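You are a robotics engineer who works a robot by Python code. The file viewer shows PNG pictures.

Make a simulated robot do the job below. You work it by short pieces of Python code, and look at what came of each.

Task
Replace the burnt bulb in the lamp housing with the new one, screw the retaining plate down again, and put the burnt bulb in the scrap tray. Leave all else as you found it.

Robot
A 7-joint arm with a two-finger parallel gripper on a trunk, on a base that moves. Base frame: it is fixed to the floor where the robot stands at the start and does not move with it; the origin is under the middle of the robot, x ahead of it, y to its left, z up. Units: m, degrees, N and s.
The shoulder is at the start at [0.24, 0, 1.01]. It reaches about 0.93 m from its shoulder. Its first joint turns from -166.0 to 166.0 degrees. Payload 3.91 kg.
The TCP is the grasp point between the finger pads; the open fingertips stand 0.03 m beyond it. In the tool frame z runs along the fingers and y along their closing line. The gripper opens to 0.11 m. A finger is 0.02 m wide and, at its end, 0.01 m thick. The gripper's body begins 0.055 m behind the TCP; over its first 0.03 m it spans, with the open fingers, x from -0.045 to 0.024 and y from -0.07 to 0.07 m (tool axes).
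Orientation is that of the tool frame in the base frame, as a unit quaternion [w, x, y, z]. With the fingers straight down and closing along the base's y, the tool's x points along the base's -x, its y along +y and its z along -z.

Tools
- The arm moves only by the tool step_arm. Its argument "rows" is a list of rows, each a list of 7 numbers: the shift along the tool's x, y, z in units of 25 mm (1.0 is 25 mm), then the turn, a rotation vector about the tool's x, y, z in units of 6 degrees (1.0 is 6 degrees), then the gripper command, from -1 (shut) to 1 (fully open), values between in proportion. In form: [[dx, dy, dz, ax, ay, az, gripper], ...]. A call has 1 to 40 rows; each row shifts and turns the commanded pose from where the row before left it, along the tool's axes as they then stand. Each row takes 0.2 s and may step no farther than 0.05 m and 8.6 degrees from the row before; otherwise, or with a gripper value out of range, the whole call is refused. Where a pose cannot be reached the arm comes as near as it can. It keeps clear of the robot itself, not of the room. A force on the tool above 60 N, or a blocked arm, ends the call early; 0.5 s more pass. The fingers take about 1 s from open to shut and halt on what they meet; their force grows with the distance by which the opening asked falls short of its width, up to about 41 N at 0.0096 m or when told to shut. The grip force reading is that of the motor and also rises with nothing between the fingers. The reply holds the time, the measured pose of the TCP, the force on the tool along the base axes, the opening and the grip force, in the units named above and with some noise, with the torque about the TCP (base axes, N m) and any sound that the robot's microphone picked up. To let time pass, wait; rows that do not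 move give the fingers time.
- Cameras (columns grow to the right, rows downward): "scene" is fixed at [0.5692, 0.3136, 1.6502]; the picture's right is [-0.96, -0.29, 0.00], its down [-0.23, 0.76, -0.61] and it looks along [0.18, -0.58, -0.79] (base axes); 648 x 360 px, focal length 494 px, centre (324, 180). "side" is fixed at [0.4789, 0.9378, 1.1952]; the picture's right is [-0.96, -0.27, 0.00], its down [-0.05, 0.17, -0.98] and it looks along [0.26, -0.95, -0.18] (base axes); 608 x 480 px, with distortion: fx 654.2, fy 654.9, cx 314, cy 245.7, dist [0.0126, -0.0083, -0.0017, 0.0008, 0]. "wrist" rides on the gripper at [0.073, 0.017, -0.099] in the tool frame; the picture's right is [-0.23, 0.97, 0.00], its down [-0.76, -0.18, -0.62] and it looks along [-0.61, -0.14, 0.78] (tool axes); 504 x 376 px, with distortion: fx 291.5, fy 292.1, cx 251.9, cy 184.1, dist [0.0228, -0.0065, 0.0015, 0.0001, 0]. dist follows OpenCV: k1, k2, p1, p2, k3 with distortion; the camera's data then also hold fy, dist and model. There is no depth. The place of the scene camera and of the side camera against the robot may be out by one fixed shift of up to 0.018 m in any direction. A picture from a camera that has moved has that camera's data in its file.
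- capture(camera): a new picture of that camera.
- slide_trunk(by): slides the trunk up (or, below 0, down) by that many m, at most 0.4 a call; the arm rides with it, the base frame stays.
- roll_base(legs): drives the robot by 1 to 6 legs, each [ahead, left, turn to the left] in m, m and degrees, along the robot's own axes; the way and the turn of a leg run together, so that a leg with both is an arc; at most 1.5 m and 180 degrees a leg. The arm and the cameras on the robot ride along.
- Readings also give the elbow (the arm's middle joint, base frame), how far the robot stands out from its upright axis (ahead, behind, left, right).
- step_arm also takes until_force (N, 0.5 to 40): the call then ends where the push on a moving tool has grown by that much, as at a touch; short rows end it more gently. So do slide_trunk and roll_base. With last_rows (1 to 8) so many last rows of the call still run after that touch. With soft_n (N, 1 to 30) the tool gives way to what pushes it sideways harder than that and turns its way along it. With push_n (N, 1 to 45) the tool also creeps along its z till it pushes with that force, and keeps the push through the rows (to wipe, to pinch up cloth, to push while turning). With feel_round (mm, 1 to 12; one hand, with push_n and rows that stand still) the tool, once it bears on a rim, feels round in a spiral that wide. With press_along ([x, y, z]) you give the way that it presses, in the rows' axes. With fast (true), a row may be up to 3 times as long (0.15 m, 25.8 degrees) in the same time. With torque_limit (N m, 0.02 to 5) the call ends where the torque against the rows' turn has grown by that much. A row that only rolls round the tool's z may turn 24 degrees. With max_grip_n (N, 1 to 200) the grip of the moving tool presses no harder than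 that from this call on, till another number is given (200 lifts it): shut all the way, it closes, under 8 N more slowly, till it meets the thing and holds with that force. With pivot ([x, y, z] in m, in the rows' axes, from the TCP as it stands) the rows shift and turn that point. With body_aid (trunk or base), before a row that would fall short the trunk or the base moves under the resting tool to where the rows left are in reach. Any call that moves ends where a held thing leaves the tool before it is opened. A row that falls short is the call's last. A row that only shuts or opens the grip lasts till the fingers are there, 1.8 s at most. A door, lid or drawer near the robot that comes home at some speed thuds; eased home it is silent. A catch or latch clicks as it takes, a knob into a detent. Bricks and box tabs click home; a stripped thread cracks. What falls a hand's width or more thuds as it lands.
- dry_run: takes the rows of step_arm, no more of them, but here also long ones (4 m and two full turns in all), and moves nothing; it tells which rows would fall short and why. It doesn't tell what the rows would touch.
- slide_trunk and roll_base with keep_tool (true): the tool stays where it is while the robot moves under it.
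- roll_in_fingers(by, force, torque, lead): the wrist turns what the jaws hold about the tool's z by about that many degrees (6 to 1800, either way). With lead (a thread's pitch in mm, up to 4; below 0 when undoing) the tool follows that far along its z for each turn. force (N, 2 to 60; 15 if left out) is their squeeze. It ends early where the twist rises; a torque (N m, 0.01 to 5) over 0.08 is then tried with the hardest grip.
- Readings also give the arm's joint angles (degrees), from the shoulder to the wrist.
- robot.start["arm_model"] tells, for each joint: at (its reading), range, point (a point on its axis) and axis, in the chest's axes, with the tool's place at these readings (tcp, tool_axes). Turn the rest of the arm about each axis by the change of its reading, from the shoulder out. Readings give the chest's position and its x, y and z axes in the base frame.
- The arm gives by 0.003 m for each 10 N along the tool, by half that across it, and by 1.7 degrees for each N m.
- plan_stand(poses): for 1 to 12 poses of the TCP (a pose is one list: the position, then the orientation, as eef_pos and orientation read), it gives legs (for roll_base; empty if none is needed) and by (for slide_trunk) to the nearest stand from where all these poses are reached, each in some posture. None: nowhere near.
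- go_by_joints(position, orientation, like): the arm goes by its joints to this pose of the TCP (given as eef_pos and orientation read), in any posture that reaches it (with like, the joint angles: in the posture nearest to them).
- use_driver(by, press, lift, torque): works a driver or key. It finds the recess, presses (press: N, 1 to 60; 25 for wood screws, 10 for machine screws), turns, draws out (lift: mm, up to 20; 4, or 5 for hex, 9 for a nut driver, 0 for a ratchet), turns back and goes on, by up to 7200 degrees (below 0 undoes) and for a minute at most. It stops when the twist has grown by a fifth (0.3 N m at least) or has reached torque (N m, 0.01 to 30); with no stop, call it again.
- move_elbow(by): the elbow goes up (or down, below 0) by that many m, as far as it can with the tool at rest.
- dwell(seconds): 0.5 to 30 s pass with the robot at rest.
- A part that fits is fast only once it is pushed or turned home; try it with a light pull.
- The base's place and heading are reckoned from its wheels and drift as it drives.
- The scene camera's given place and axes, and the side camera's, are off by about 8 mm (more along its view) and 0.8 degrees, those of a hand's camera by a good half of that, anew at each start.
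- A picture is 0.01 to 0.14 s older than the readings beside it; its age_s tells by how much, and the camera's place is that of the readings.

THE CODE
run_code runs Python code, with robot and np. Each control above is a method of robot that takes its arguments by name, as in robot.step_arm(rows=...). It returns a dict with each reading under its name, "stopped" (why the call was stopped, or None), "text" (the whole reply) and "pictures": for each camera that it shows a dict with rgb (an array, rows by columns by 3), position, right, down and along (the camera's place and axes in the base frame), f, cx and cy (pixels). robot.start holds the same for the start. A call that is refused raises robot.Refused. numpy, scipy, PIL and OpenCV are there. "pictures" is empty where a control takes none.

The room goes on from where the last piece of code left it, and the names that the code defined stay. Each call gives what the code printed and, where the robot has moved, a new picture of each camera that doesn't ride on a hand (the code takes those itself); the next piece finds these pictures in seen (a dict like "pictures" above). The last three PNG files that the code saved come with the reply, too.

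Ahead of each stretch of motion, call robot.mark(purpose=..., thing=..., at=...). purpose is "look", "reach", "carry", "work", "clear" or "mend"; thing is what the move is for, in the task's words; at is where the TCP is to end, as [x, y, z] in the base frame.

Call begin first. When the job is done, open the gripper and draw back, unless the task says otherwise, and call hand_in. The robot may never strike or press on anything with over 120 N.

Request:
begin()

```text
The code runs in /workdir/runs/start0.
time_s: 0.0
eef_pos: [0.3613, -0.5598, 0.998]
orientation: [0.0, -0.001, 1.0, 0.0]
ft_force: [-1.5, 0.2, -0.6]
wrist_torque: [-0.03, 0.01, 0.02]
width: 0.1101
gripper_force: 0.0
joint angles: [36.5, 110.1, 84.9, 77.8, 71.2, 98.8, 63.4]
elbow: [0.4902, -0.2288, 1.1363]
trunk travel left (down, up): [-0.525, 0.157]
robot x, y, heading: [0.002, -0.0002, 0.1]
stands out: [0.562, 0.34, 0.34, 0.63]
chest position: [0.1402, -0.0003, 1.0101]
chest axes: [[1.0, 0.0, 0.0], [0.0, 1.0, 0.0], [0.0, 0.0, 1.0]]
at 0 s; pictures: scene, side
```

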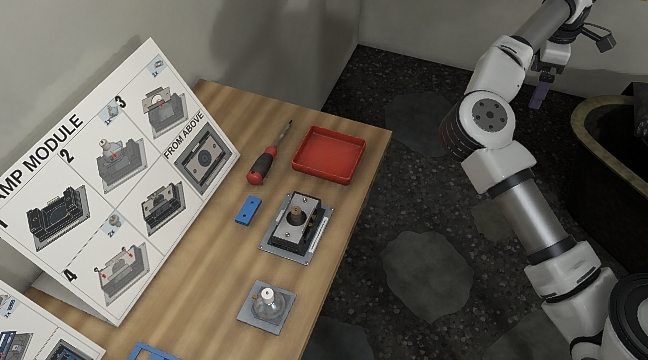

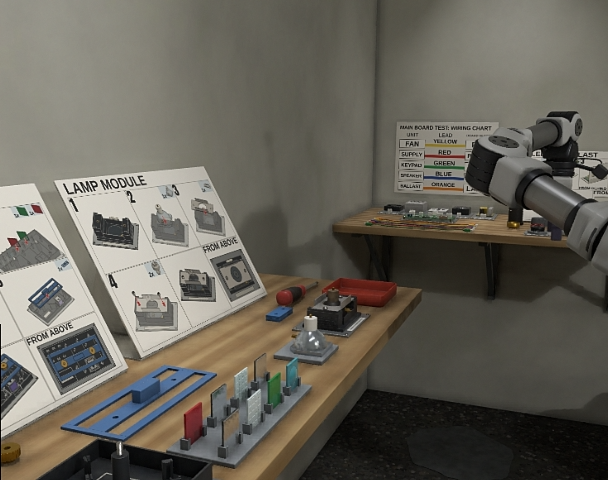

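```python
from PIL import Image
import numpy as np, cv2
print(robot.start.keys())
for k,v in robot.start.items():
    if k!='pictures': print(k,v)
P=robot.start['pictures']
for k,v in P.items():
    print(k,{a:b for a,b in v.items() if a!='rgb'})
def crop(pic,box,s,name):
    im=Image.fromarray(np.array(pic['rgb']).astype(np.uint8)).crop(box)
    im=im.resize((im.width*s,im.height*s),Image.BICUBIC); im.save(name)
crop(P['scene'],(210,100,400,350),5,'a.png')
crop(P['scene'],(0,30,250,340),4,'b.png')
crop(P['side'],(240,260,420,380),6,'c.png')
```

```text
dict_keys(['stopped', 'text', 'time_s', 'eef_pos', 'orientation', 'ft_force', 'wrist_torque', 'width', 'gripper_force', 'joint angles', 'elbow', 'trunk travel left (down, up)', 'robot x, y, heading', 'stands out', 'chest position', 'chest axes', 'pictures', 'arm_model'])
stopped None
text time_s: 0.0
eef_pos: [0.3613, -0.5598, 0.998]
orientation: [0.0, -0.001, 1.0, 0.0]
ft_force: [-1.5, 0.2, -0.6]
wrist_torque: [-0.03, 0.01, 0.02]
width: 0.1101
gripper_force: 0.0
joint angles: [36.5, 110.1, 84.9, 77.8, 71.2, 98.8, 63.4]
elbow: [0.4902, -0.2288, 1.1363]
trunk travel left (down, up): [-0.525, 0.157]
robot x, y, heading: [0.002, -0.0002, 0.1]
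stands out: [0.562, 0.34, 0.34, 0.63]
chest position: [0.1402, -0.0003, 1.0101]
chest axes: [[1.0, 0.0, 0.0], [0.0, 1.0, 0.0], [0.0, 0.0, 1.0]]
time_s 0.0
eef_pos [0.3613, -0.5598, 0.998]
orientation [0.0, -0.001, 1.0, 0.0]
ft_force [-1.5, 0.2, -0.6]
wrist_torque [-0.03, 0.01, 0.02]
width 0.1101
gripper_force 0.0
joint angles [36.5, 110.1, 84.9, 77.8, 71.2, 98.8, 63.4]
elbow [0.4902, -0.2288, 1.1363]
trunk travel left (down, up) [-0.525, 0.157]
robot x, y, heading [0.002, -0.0002, 0.1]
stands out [0.562, 0.34, 0.34, 0.63]
chest position [0.1402, -0.0003, 1.0101]
chest axes [[1.0, 0.0, 0.0], [0.0, 1.0, 0.0], [0.0, 0.0, 1.0]]
arm_model {'at': [36.46, 110.12, 84.94, 77.77, 71.18, 98.84, 63.42], 'range': [[-164.0, 164.0], [-66.0, 124.0], [-147.0, 147.0], [2.0, 147.0], [-164.0, 164.0], [-115.0, 115.0], [-172.0, 172.0]], 'point': [[0.1, 0.0, 0.1], [0.1, 0.0, 0.0], [0.1816, -0.0603, 0.0372], [0.3501, -0.2285, 0.1268], [0.3298, -0.3437, 0.1558], [0.2215, -0.56, 0.1934], [0.2215, -0.56, 0.1234]], 'axis': [[0.0, 0.0, -1.0], [-0.5943, -0.8043, 0.0], [0.7552, -0.558, 0.344], [0.2232, -0.2747, -0.9353], [-0.4425, -0.8835, 0.1539], [0.8941, -0.4478, -0.0001], [-0.0002, -0.0002, -1.0]], 'slides': [False, False, False, False, False, False, False], 'tcp': [0.2214, -0.56, -0.0116], 'tool_axes': [[-1.0, 0.0004, 0.0002], [0.0004, 1.0, -0.0002], [-0.0002, -0.0002, -1.0]]}
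scene {'position': array([0.5692, 0.3136, 1.6502]), 'right': array([-0.9559, -0.2936,  0.    ]), 'down': array([-0.2323,  0.7565, -0.6114]), 'along': array([ 0.1795, -0.5844, -0.7913]), 'f': 494.5, 'cx': 324.0, 'cy': 180.0, 'age_s': 0.103}
wrist {'position': array([ 0.2877, -0.5419,  1.0978]), 'right': array([2.285e-01, 9.736e-01, 1.000e-04]), 'down': array([ 0.762 , -0.1789,  0.6225]), 'along': array([ 0.606 , -0.1422, -0.7827]), 'f': 291.5, 'cx': 251.9, 'cy': 184.1, 'fy': 292.1, 'dist': array([ 0.0228, -0.0065,  0.0015,  0.0001,  0.    ]), 'model': 'radial', 'age_s': 0.036}
side {'position': array([0.4789, 0.9378, 1.1952]), 'right': array([-0.9637, -0.2671,  0.    ]), 'down': array([-0.0468,  0.169 , -0.9845]), 'along': array([ 0.2629, -0.9487, -0.1753]), 'f': 654.2, 'cx': 314.0, 'cy': 245.7, 'fy': 654.9, 'dist': array([ 0.0126, -0.0083, -0.0017,  0.0008,  0.    ]), 'model': 'radial', 'age_s': 0.063}
at 0 s; pictures: a.png, b.png, c.png
```

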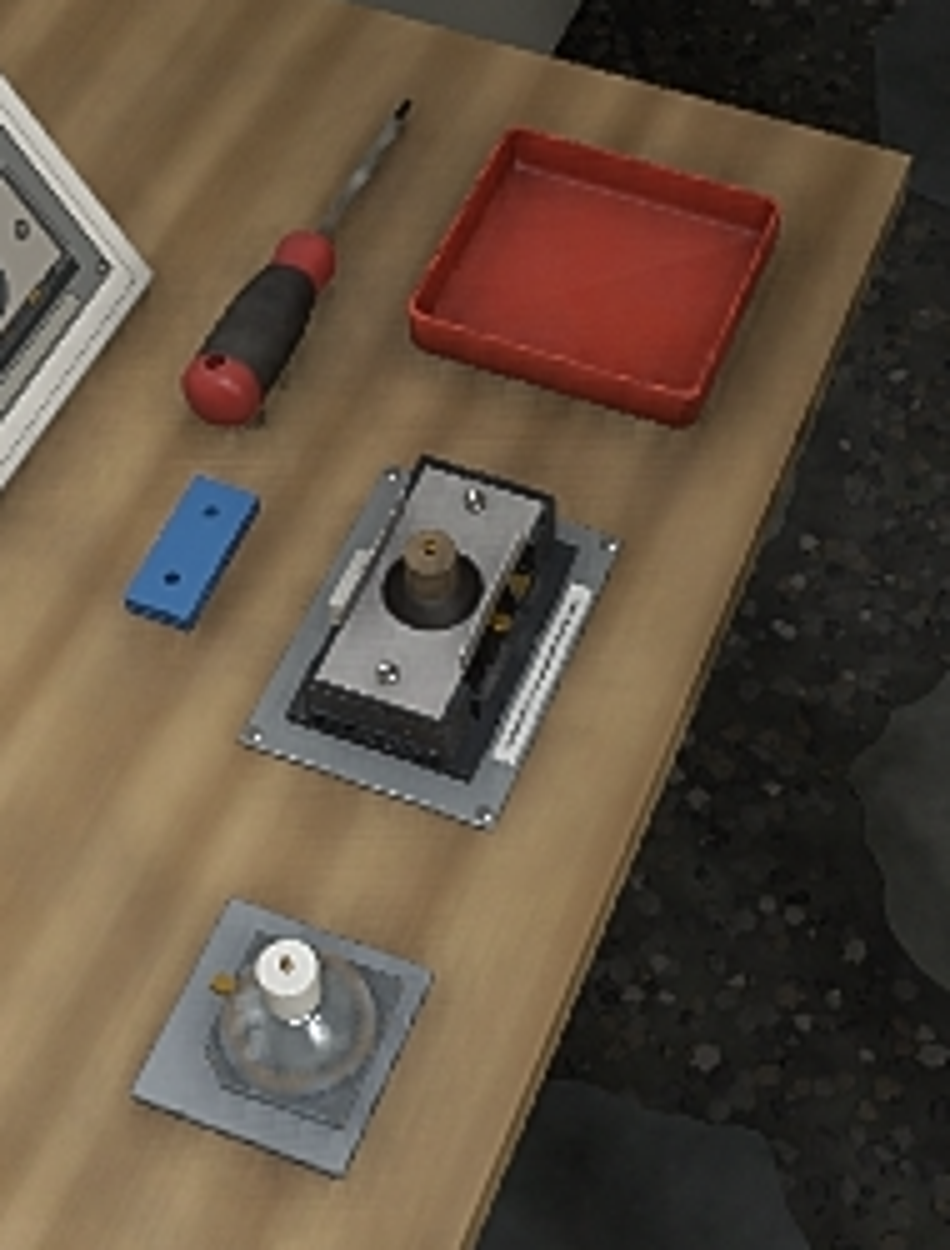

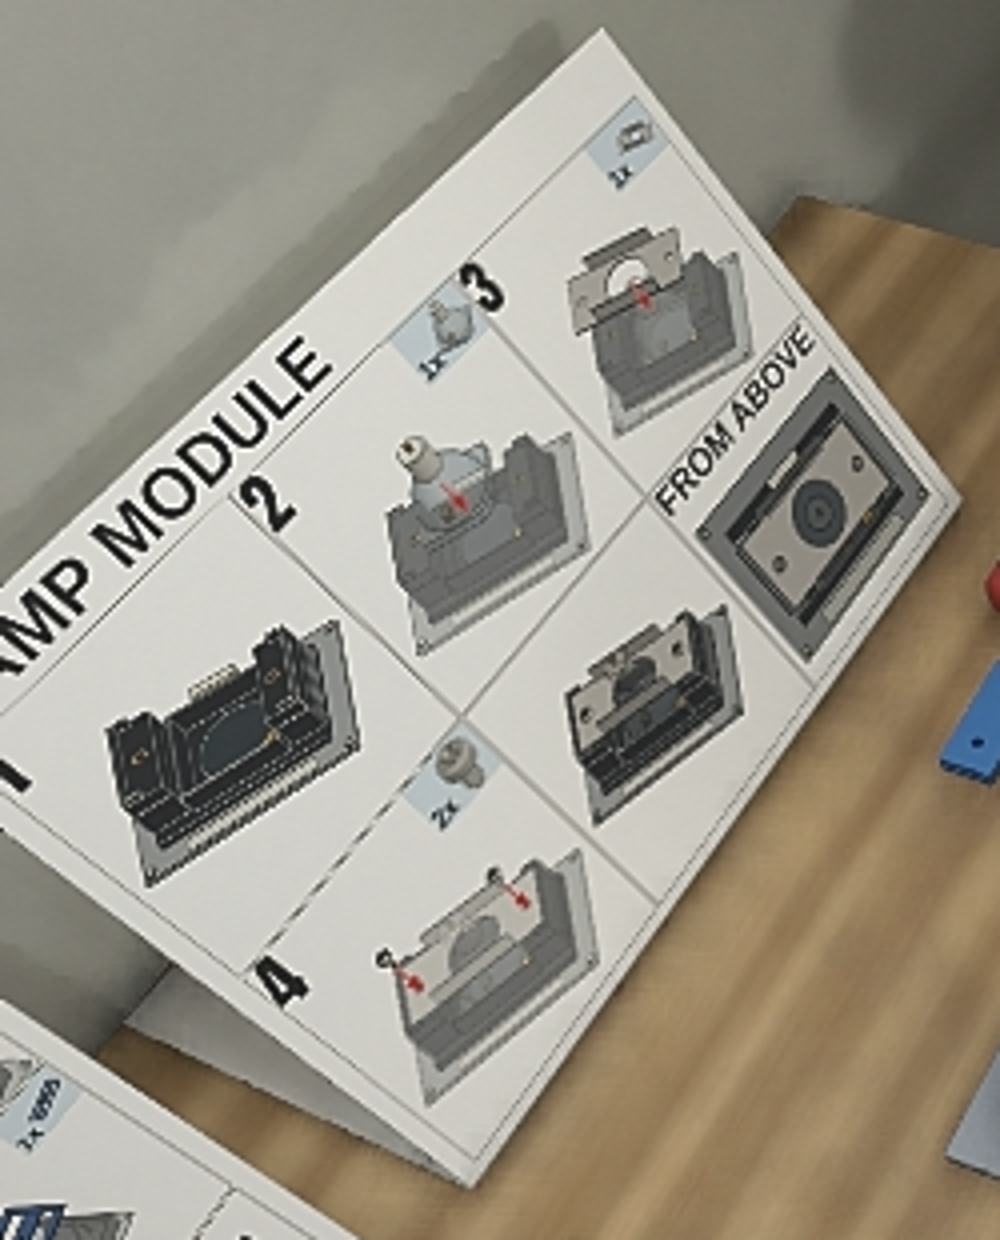

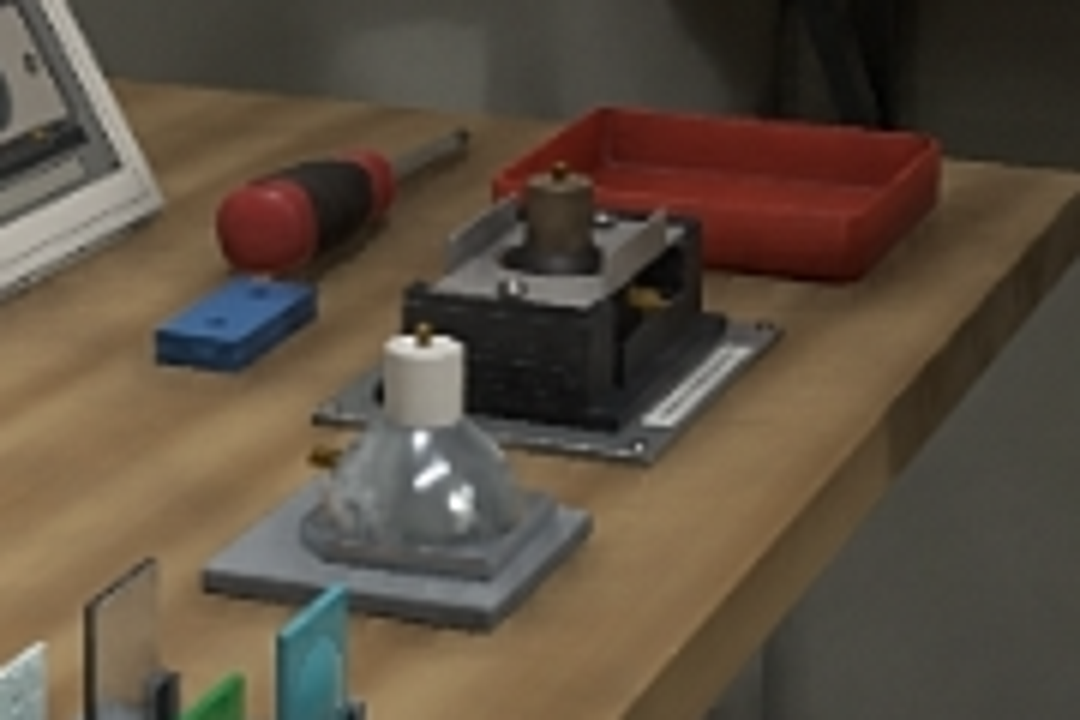

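```python
def avg(cam,n=8):
    ps=[robot.capture(camera=cam)['pictures'][cam] for i in range(n)]
    p=dict(ps[-1]); p['rgb']=np.mean([np.array(q['rgb'],float) for q in ps],0)
    return p
def crop(pic,box,s,name,gamma=1.0):
    a=np.clip(np.array(pic['rgb'],float),0,255)
    a=255*(a/255)**gamma
    im=Image.fromarray(a.astype(np.uint8)).crop(box)
    im=im.resize((int(im.width*s),int(im.height*s)),Image.LANCZOS); im.save(name)
S0=avg('scene'); D0=avg('side'); W0=avg('wrist',3)
def Kd(p):
    K=np.array([[p['f'],0,p['cx']],[0,p.get('fy',p['f']),p['cy']],[0,0,1.]])
    d=np.array(p.get('dist',np.zeros(5)),float)
    return K,d
def ray(p,u,v):
    K,d=Kd(p)
    x,y=cv2.undistortPoints(np.array([[[u,v]]],float),K,d)[0,0]
    r=x*np.array(p['right'])+y*np.array(p['down'])+np.array(p['along'])
    return np.array(p['position'],float),r/np.linalg.norm(r)
def proj(p,X):
    K,d=Kd(p)
    X=np.atleast_2d(X).astype(float)-p['position']
    c=np.stack([X@p['right'],X@p['down'],X@p['along']],1)
    return cv2.projectPoints(c,np.zeros(3),np.zeros(3),K,d)[0][:,0]
def tri(obs):
    A=np.zeros((3,3));b=np.zeros(3);rs=[]
    for p,u,v in obs:
        o,r=ray(p,u,v);M=np.eye(3)-np.outer(r,r);A+=M;b+=M@o;rs.append((o,M))
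    X=np.linalg.solve(A,b)
    return X,[float(np.linalg.norm(M@(X-o))) for o,M in rs]
def onz(p,u,v,z):
    o,r=ray(p,u,v);return o+r*(z-o[2])/r[2]
np.set_printoptions(precision=4,suppress=True)
def s5(x,y): return (S0,210+x/5-.5,100+y/5-.5)
def d6(x,y): return (D0,240+x/6-.5,260+y/6-.5)
for n,a,b in [('oldtip',(430,548),(560,168)),('newtip',(287,962),(424,330)),('screwA',(387,672),(513,288)),('screwB',(474,499),(603,218)),('blueA',(172,578),(217,321)),('blueB',(211,512),(258,292)),('drvtip',(408,102),(467,135)),('tablecorner',(910,156),(1092,175)),('basecorner',(490,828),(648,462)),('basecorner2',(240,742),(313,420)),('padcorner',(343,1175),(490,615)),('padc2',(134,1095),(205,572)),('newterm',(222,985),(322,457)),('traycorner',(697,395),(850,218)),('butt',(220,395),(265,228))]:
    print(n,*tri([s5(*a),d6(*b)]))
crop(D0,(40,150,290,370),4,'a.png')
crop(S0,(225,180,345,345),7,'b.png',0.8)
crop(W0,(0,0,504,376),2,'c.png')
```

```text
oldtip [ 0.7545 -0.1475  0.9226] [0.008961262042270955, 0.008961262042270782]
newtip [0.7485 0.0139 0.9187] [0.007374530032287889, 0.007374530032287601]
screwA [ 0.7588 -0.1094  0.8962] [0.008946529542149998, 0.008946529542150444]
screwB [ 0.752  -0.1892  0.8973] [0.00972817472217145, 0.009728174722171521]
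blueA [ 0.8573 -0.1384  0.8713] [0.008356092797972735, 0.008356092797972652]
blueB [ 0.8548 -0.1707  0.8717] [0.008177835499884357, 0.00817783549988432]
drvtip [ 0.854  -0.4031  0.8687] [0.010757677095360666, 0.01075767709536053]
tablecorner [ 0.6351 -0.4489  0.8559] [0.012652327330786436, 0.012652327330786577]
basecorner [ 0.7123 -0.0807  0.8572] [0.0085889057686118, 0.008588905768611715]
basecorner2 [ 0.8104 -0.0858  0.86  ] [0.008052499535226692, 0.008052499535226786]
padcorner [0.7198 0.0543 0.8598] [0.006818369211850941, 0.006818369211850736]
padc2 [0.7948 0.0501 0.8625] [0.006764240214575077, 0.00676424021457498]
newterm [0.7757 0.0132 0.8826] [0.007042519225490788, 0.007042519225490773]
traycorner [ 0.6895 -0.2743  0.8798] [0.008629122331381467, 0.008629122331381377]
butt [ 0.8693 -0.2198  0.8788] [0.008939735665425202, 0.008939735665425073]
at 0 s; pictures: a.png, b.png, c.png
```

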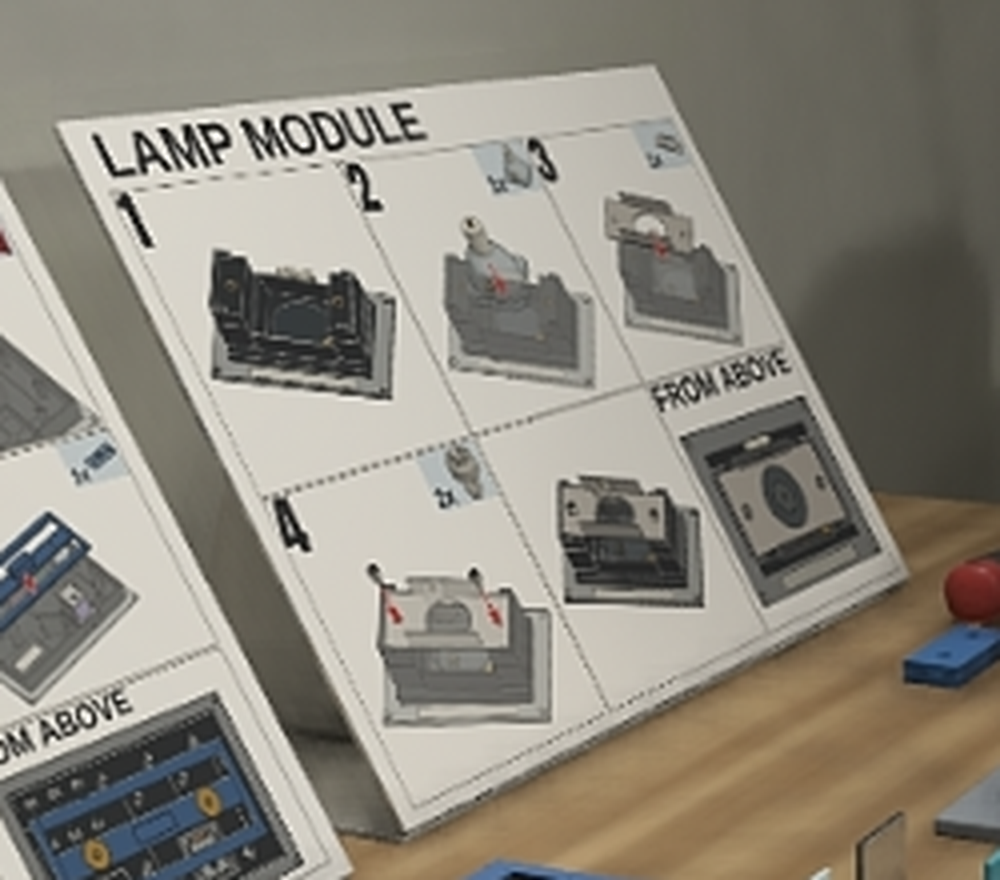

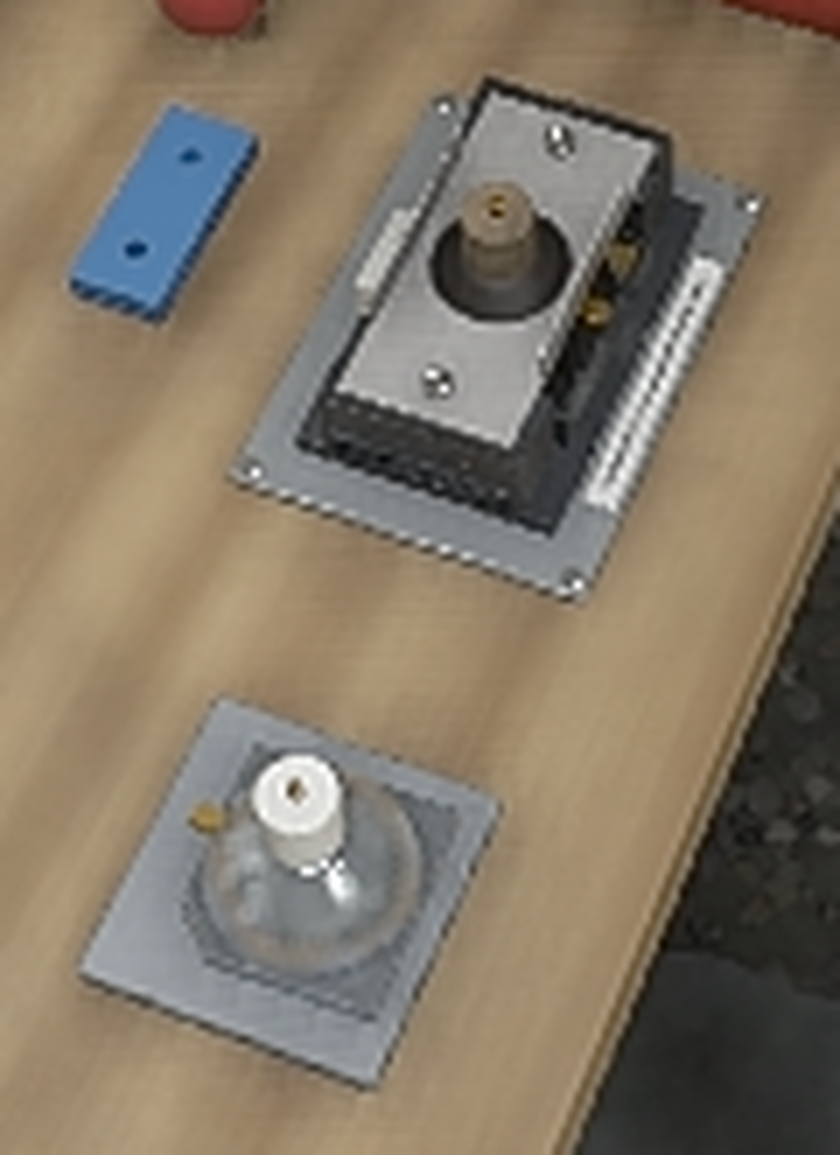

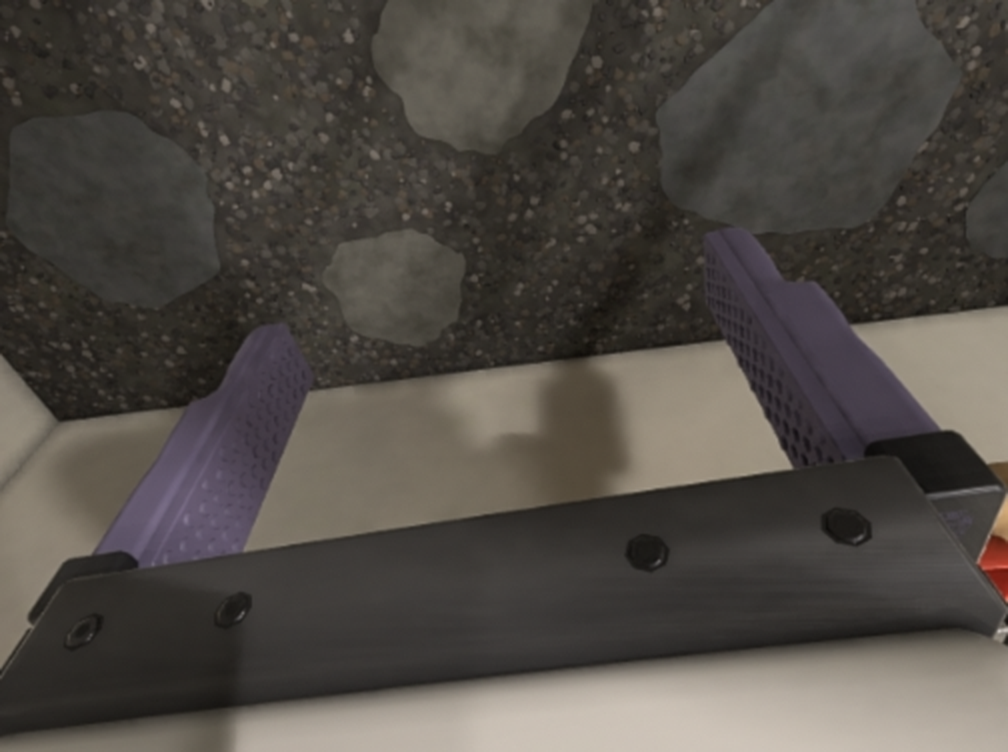

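```python
import time,datetime
from scipy.spatial.transform import Rotation as Rot
from scipy.optimize import least_squares
def q2R(q): return Rot.from_quat([q[1],q[2],q[3],q[0]]).as_matrix()
def R2q(R):
    x,y,z,w=Rot.from_matrix(R).as_quat(); return [float(w),float(x),float(y),float(z)]
AM=robot.start['arm_model']
def fk(q,chest=np.array([0.1402,-0.0003,1.0101]),pts=False):
    R=np.eye(3);t=np.zeros(3);out=[]
    for i in range(7):
        a=np.array(AM['axis'][i]);a/=np.linalg.norm(a);p=np.array(AM['point'][i])
        out.append(R@p+t+chest)
        Ri=Rot.from_rotvec(a*np.radians(q[i]-AM['at'][i])).as_matrix()
        t=R@(p-Ri@p)+t;R=R@Ri
    P=R@np.array(AM['tcp'])+t+chest; RR=R@np.array(AM['tool_axes']).T
    return (P,RR,out) if pts else (P,RR)
print(fk([0]*7,pts=True))
for n,a,b in [('posterBR',(240,155),(267,295)),('posterBL',(118,326.5),(141,358.5)),('posterTR',(150.5,37),(203.5,166))]:
    print(n,*tri([(S0,*a),(D0,*b)]))
for uv in [(391.5,131),(303,359),(350,239)]: print(onz(S0,*uv,0.856))
crop(S0,(235,110,315,200),12,'a.png',0.7)
crop(D0,(260,270,340,330),12,'b.png',0.7)
crop(S0,(500,20,630,130),8,'c.png',0.7)
```

```text
(array([ 0.2403, -0.0002,  0.0851]), array([[-1.    , -0.0002,  0.0001],
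       [-0.0002,  1.    ,  0.0001],
       [-0.0001,  0.0001, -1.    ]]), [array([ 0.2402, -0.0003,  1.1101]), array([ 0.2402, -0.0003,  1.0101]), array([ 0.2402, -0.0003,  0.902 ]), array([ 0.2755, -0.0003,  0.6501]), array([ 0.2402, -0.0003,  0.5349]), array([ 0.2403, -0.0003,  0.2901]), array([ 0.2403, -0.0003,  0.2201])])
posterBR [ 0.9244 -0.2782  0.8658] [0.00926167316121494, 0.009261673161215088]
posterBL [0.9755 0.1197 0.8638] [0.005019994577433329, 0.005019994577433315]
posterTR [ 1.0577 -0.285   1.1244] [0.007933549828398855, 0.007933549828398504]
[ 0.6475 -0.4466  0.856 ]
[0.6759 0.0798 0.856 ]
[ 0.6625 -0.1547  0.856 ]
at 0 s; pictures: a.png, b.png, c.png
```

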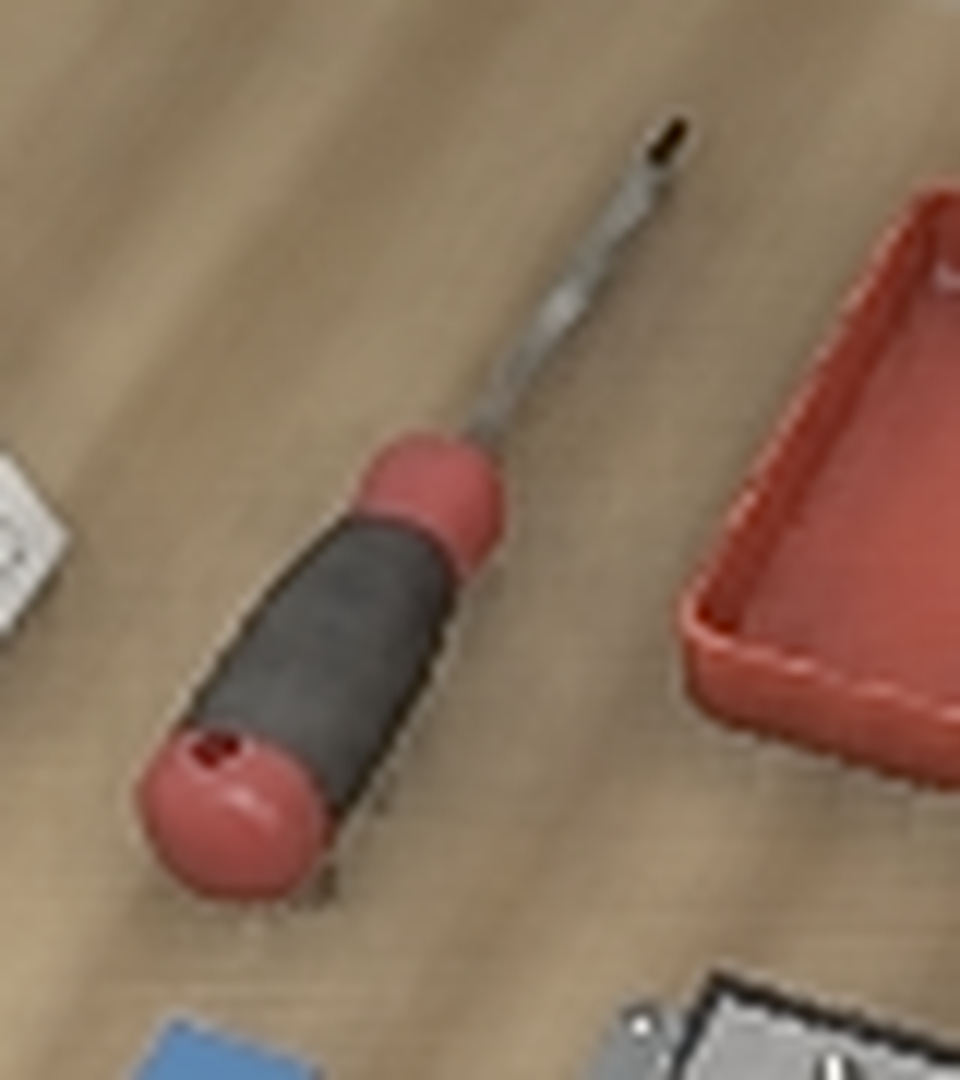

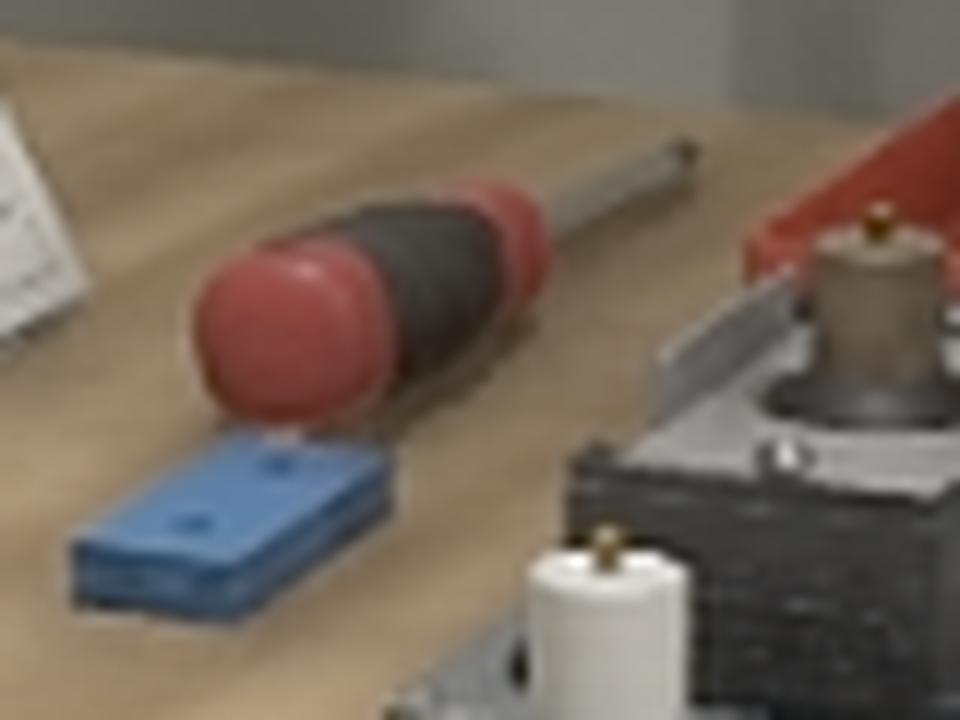

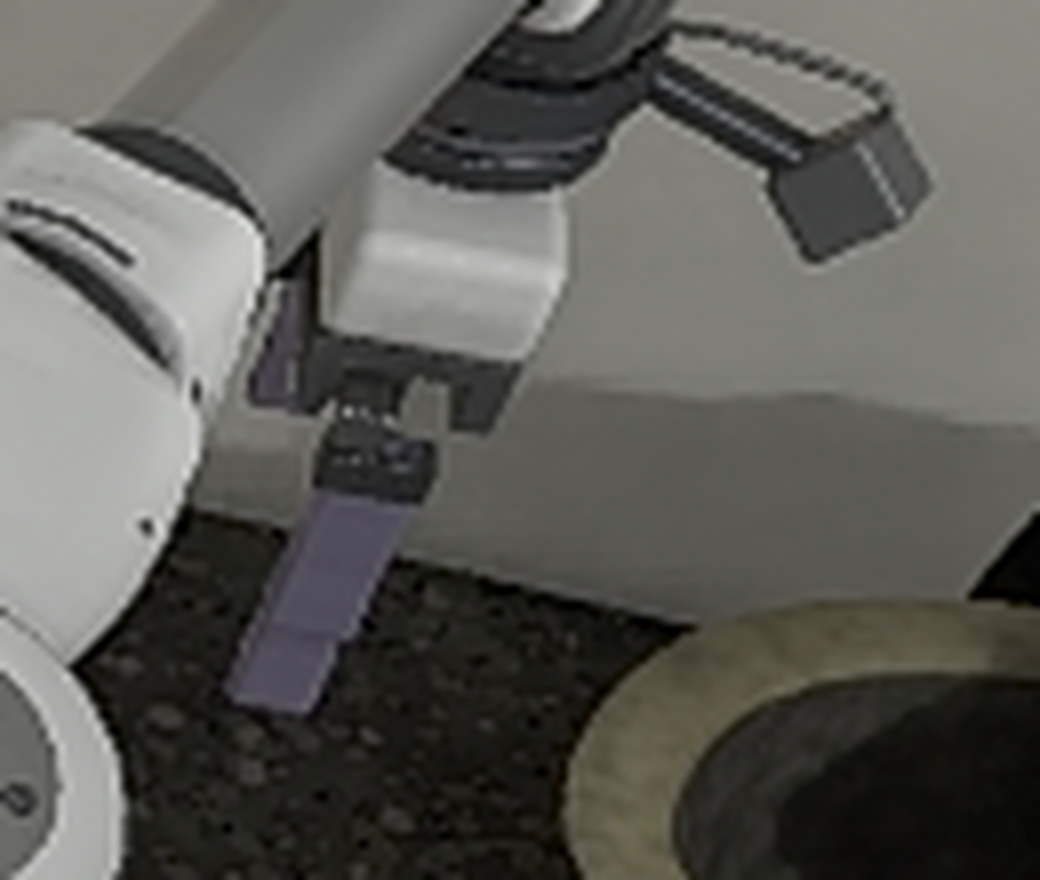

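```python
ST={'r':robot.start,'g':1.0}
LOG=[]
def pose():
    r=ST['r']; return np.array(r['eef_pos'],float),q2R(r['orientation'])
def show(r):
    print({k:r.get(k) for k in ['stopped','time_s','eef_pos','orientation','ft_force','wrist_torque','width','gripper_force','joint angles','elbow']})
    extra=[l for l in r['text'].split('\n') if not any(l.startswith(s) for s in ['time_s','eef_pos','orientation','ft_force','wrist_torque','width','gripper_force','joint angles','elbow','trunk travel','robot x','stands out','chest'])]
    if extra: print(extra)
def Rz(d): return Rot.from_euler('z',d,degrees=True).as_matrix()
def Ry(d): return Rot.from_euler('y',d,degrees=True).as_matrix()
def Rx(d): return Rot.from_euler('x',d,degrees=True).as_matrix()
RD=np.diag([-1.,1,-1])
def down(yaw,tilt=0):  # yaw 0: camera toward robot; tilt>0: fingers swing toward the tool's +x side (camera up)
    return Rz(yaw)@RD@Ry(tilt)
def mkrows(wps,g=None,v=0.04,w=7.5,start=None,ease=True,g0=None):
    p,R=start if start is not None else pose()
    g0=ST['g'] if g0 is None else g0
    g=g0 if g is None else g
    Ps=[p]+[np.array(a,float) for a,b in wps]; Rs=[R]+[b for a,b in wps]
    L=[max(np.linalg.norm(Ps[i+1]-Ps[i])/v,np.degrees(Rot.from_matrix(Rs[i].T@Rs[i+1]).magnitude())/w,1e-6) for i in range(len(wps))]
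    c=np.r_[0,np.cumsum(L)]
    n=int(np.ceil(c[-1]+(1.0 if ease and c[-1]>1.5 else 0)))
    n=max(n,1)
    wt=np.ones(n)
    if ease and n>=3: wt[0]=wt[-1]=0.5
    s=np.cumsum(wt)/wt.sum()*c[-1]
    rows=[]
    for k,sk in enumerate(s):
        i=min(np.searchsorted(c,sk,side='left')-1,len(wps)-1); i=max(i,0); f=(sk-c[i])/L[i]
        pn=Ps[i]+(Ps[i+1]-Ps[i])*f
        Rn=Rs[i]@Rot.from_rotvec(Rot.from_matrix(Rs[i].T@Rs[i+1]).as_rotvec()*f).as_matrix()
        d=R.T@(pn-p)/0.025; a=np.degrees(Rot.from_matrix(R.T@Rn).as_rotvec())/6
        rows.append([float(x) for x in [*d,*a,g]]); p,R=pn,Rn
    return rows
def step(rows,quiet=False,**kw):
    r=robot.step_arm(rows=rows,**kw); ST['r']=r; ST['g']=rows[-1][6]
    if not quiet: show(r)
    return r
def go(wps,g=None,v=0.04,w=7.5,hold=0,quiet=False,**kw):
    rows=mkrows(wps,g,v,w); rows+= [[0,0,0,0,0,0,rows[-1][6]]]*hold
    return step(rows,quiet,**kw)
def gw(width): return float(np.clip(width/0.11*2-1,-1,1))
def snap(name,cams=('wrist','scene','side'),n=5):
    out={}
    ps=[];qs=[]
    for c in cams:
        rs=[robot.capture(camera=c) for i in range(n)]
        p=dict(rs[-1]['pictures'][c]); p['rgb']=np.mean([np.array(r['pictures'][c]['rgb'],float) for r in rs],0)
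        for k in ['position','right','down','along']: p[k]=np.mean([r['pictures'][c][k] for r in rs],0)
        out[c]=p
        for r in rs:
            if 'eef_pos' in r: ps.append(r['eef_pos']);qs.append(q2R(r['orientation']))
    if ps:
        out['p']=np.mean(ps,0); out['R']=Rot.from_matrix(qs).mean().as_matrix(); out['sd']=np.std(ps,0)
    else: out['p'],out['R']=pose()
    out['width']=ST['r']['width']
    SN[name]=out; return out
SN={}
snap('start')
print(SN['start']['p'],SN['start'].get('sd'))
w1=([0.72,-0.27,1.02],down(70))
w2=([0.86,-0.19,0.96],down(86,30))
w3=([0.867,-0.225,0.885],down(86,45))
print(robot.dry_run(rows=mkrows([w1,w2,w3]))['text'])
```

```text
[ 0.3613 -0.5598  0.998 ] None
every row is in reach
at 0 s; pictures: scene, side
```

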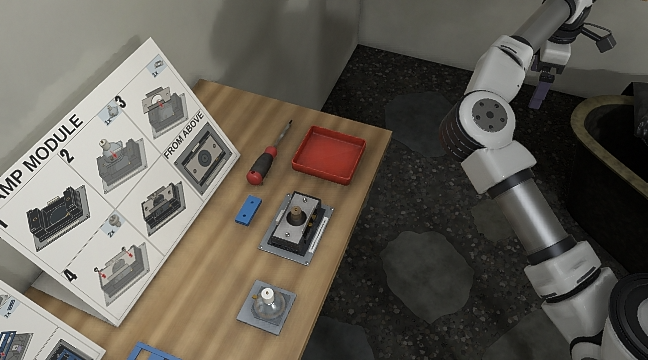

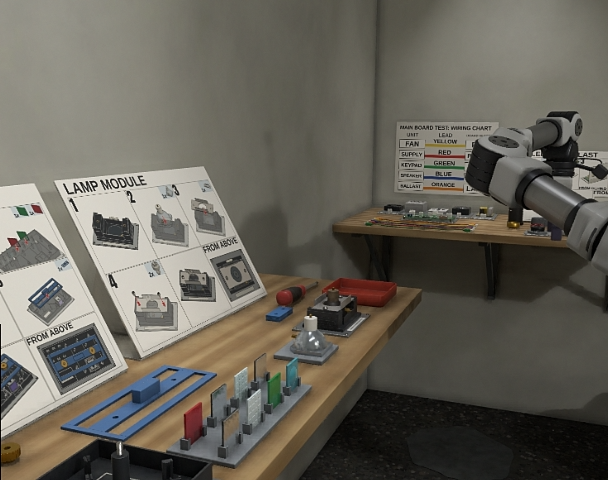

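```python
robot.mark(purpose="reach",thing="screwdriver",at=[0.867,-0.225,0.885])
r=go([([0.72,-0.22,1.0],down(62,5))],g=gw(0.07),hold=1)
s=snap('w1')
crop(s['wrist'],(0,0,504,376),2.5,'a.png',0.8)
print(s['wrist']['position'],robot.capture(camera='wrist').keys())
```

```text
{'stopped': None, 'time_s': 3.4, 'eef_pos': [0.7201, -0.2216, 0.9996], 'orientation': [-0.038, -0.512, 0.858, -0.024], 'ft_force': [0.3, 0.0, 0.2], 'wrist_torque': [-0.04, 0.03, -0.03], 'width': 0.0699, 'gripper_force': 0.1, 'joint angles': [-24.0, 107.0, 78.2, 88.8, 69.1, 98.2, 49.3], 'elbow': [0.5667, 0.1096, 1.1251]}
["joints allow a turn about the tool's z of: [120.0, -230.0]"]
[ 0.673  -0.2709  1.1054] dict_keys(['stopped', 'text', 'taken', 'pictures'])
at 3 s; pictures: scene, side, a.png
```

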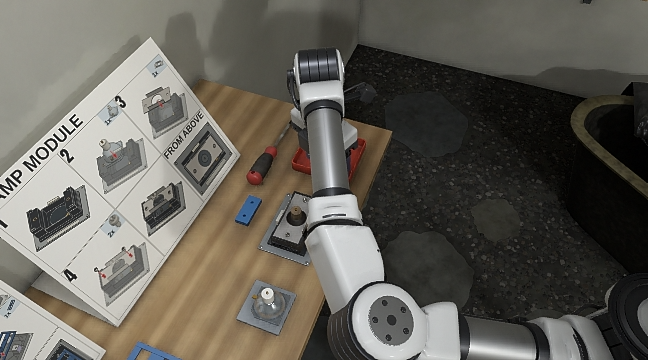

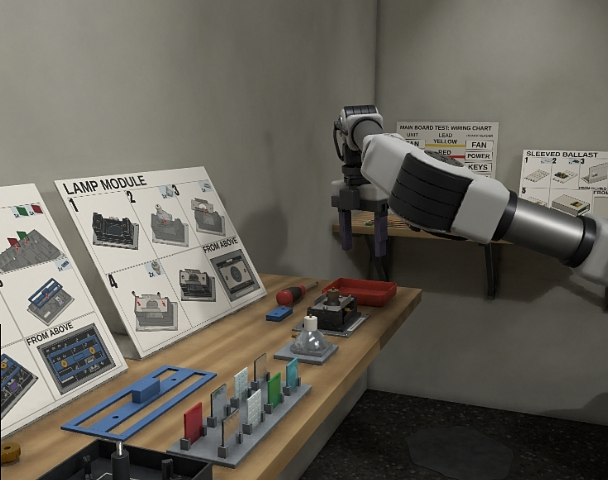

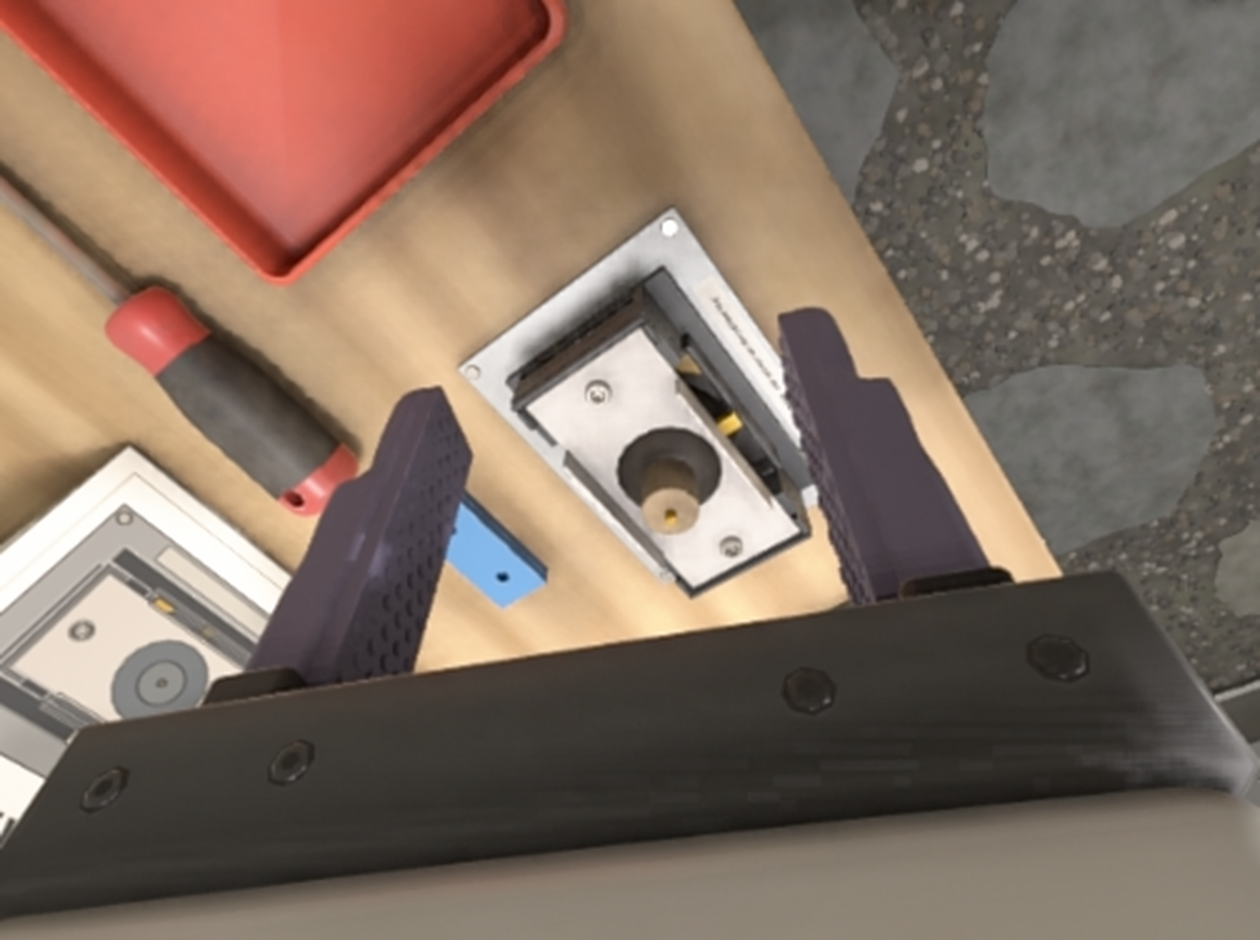

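```python
r=go([([0.86,-0.19,0.95],down(86,42))],g=gw(0.06),hold=1)
s=snap('w2')
crop(s['wrist'],(0,0,504,376),2.5,'a.png',0.9)
crop(s['side'],(220,170,400,350),5,'b.png',0.8)
crop(s['scene'],(190,100,350,260),6,'c.png',0.8)
```

```text
{'stopped': None, 'time_s': 5.2, 'eef_pos': [0.8596, -0.1874, 0.9508], 'orientation': [-0.261, -0.637, 0.683, -0.244], 'ft_force': [-0.1, -0.2, 0.1], 'wrist_torque': [0.01, 0.04, -0.02], 'width': 0.0599, 'gripper_force': 0.0, 'joint angles': [-27.7, 88.5, 72.4, 67.5, 64.5, 80.5, 53.7], 'elbow': [0.5745, 0.1381, 1.0122]}
["joints allow a turn about the tool's z of: [120.0, -250.0]"]
at 5 s; pictures: scene, side, a.png, b.png, c.png
```

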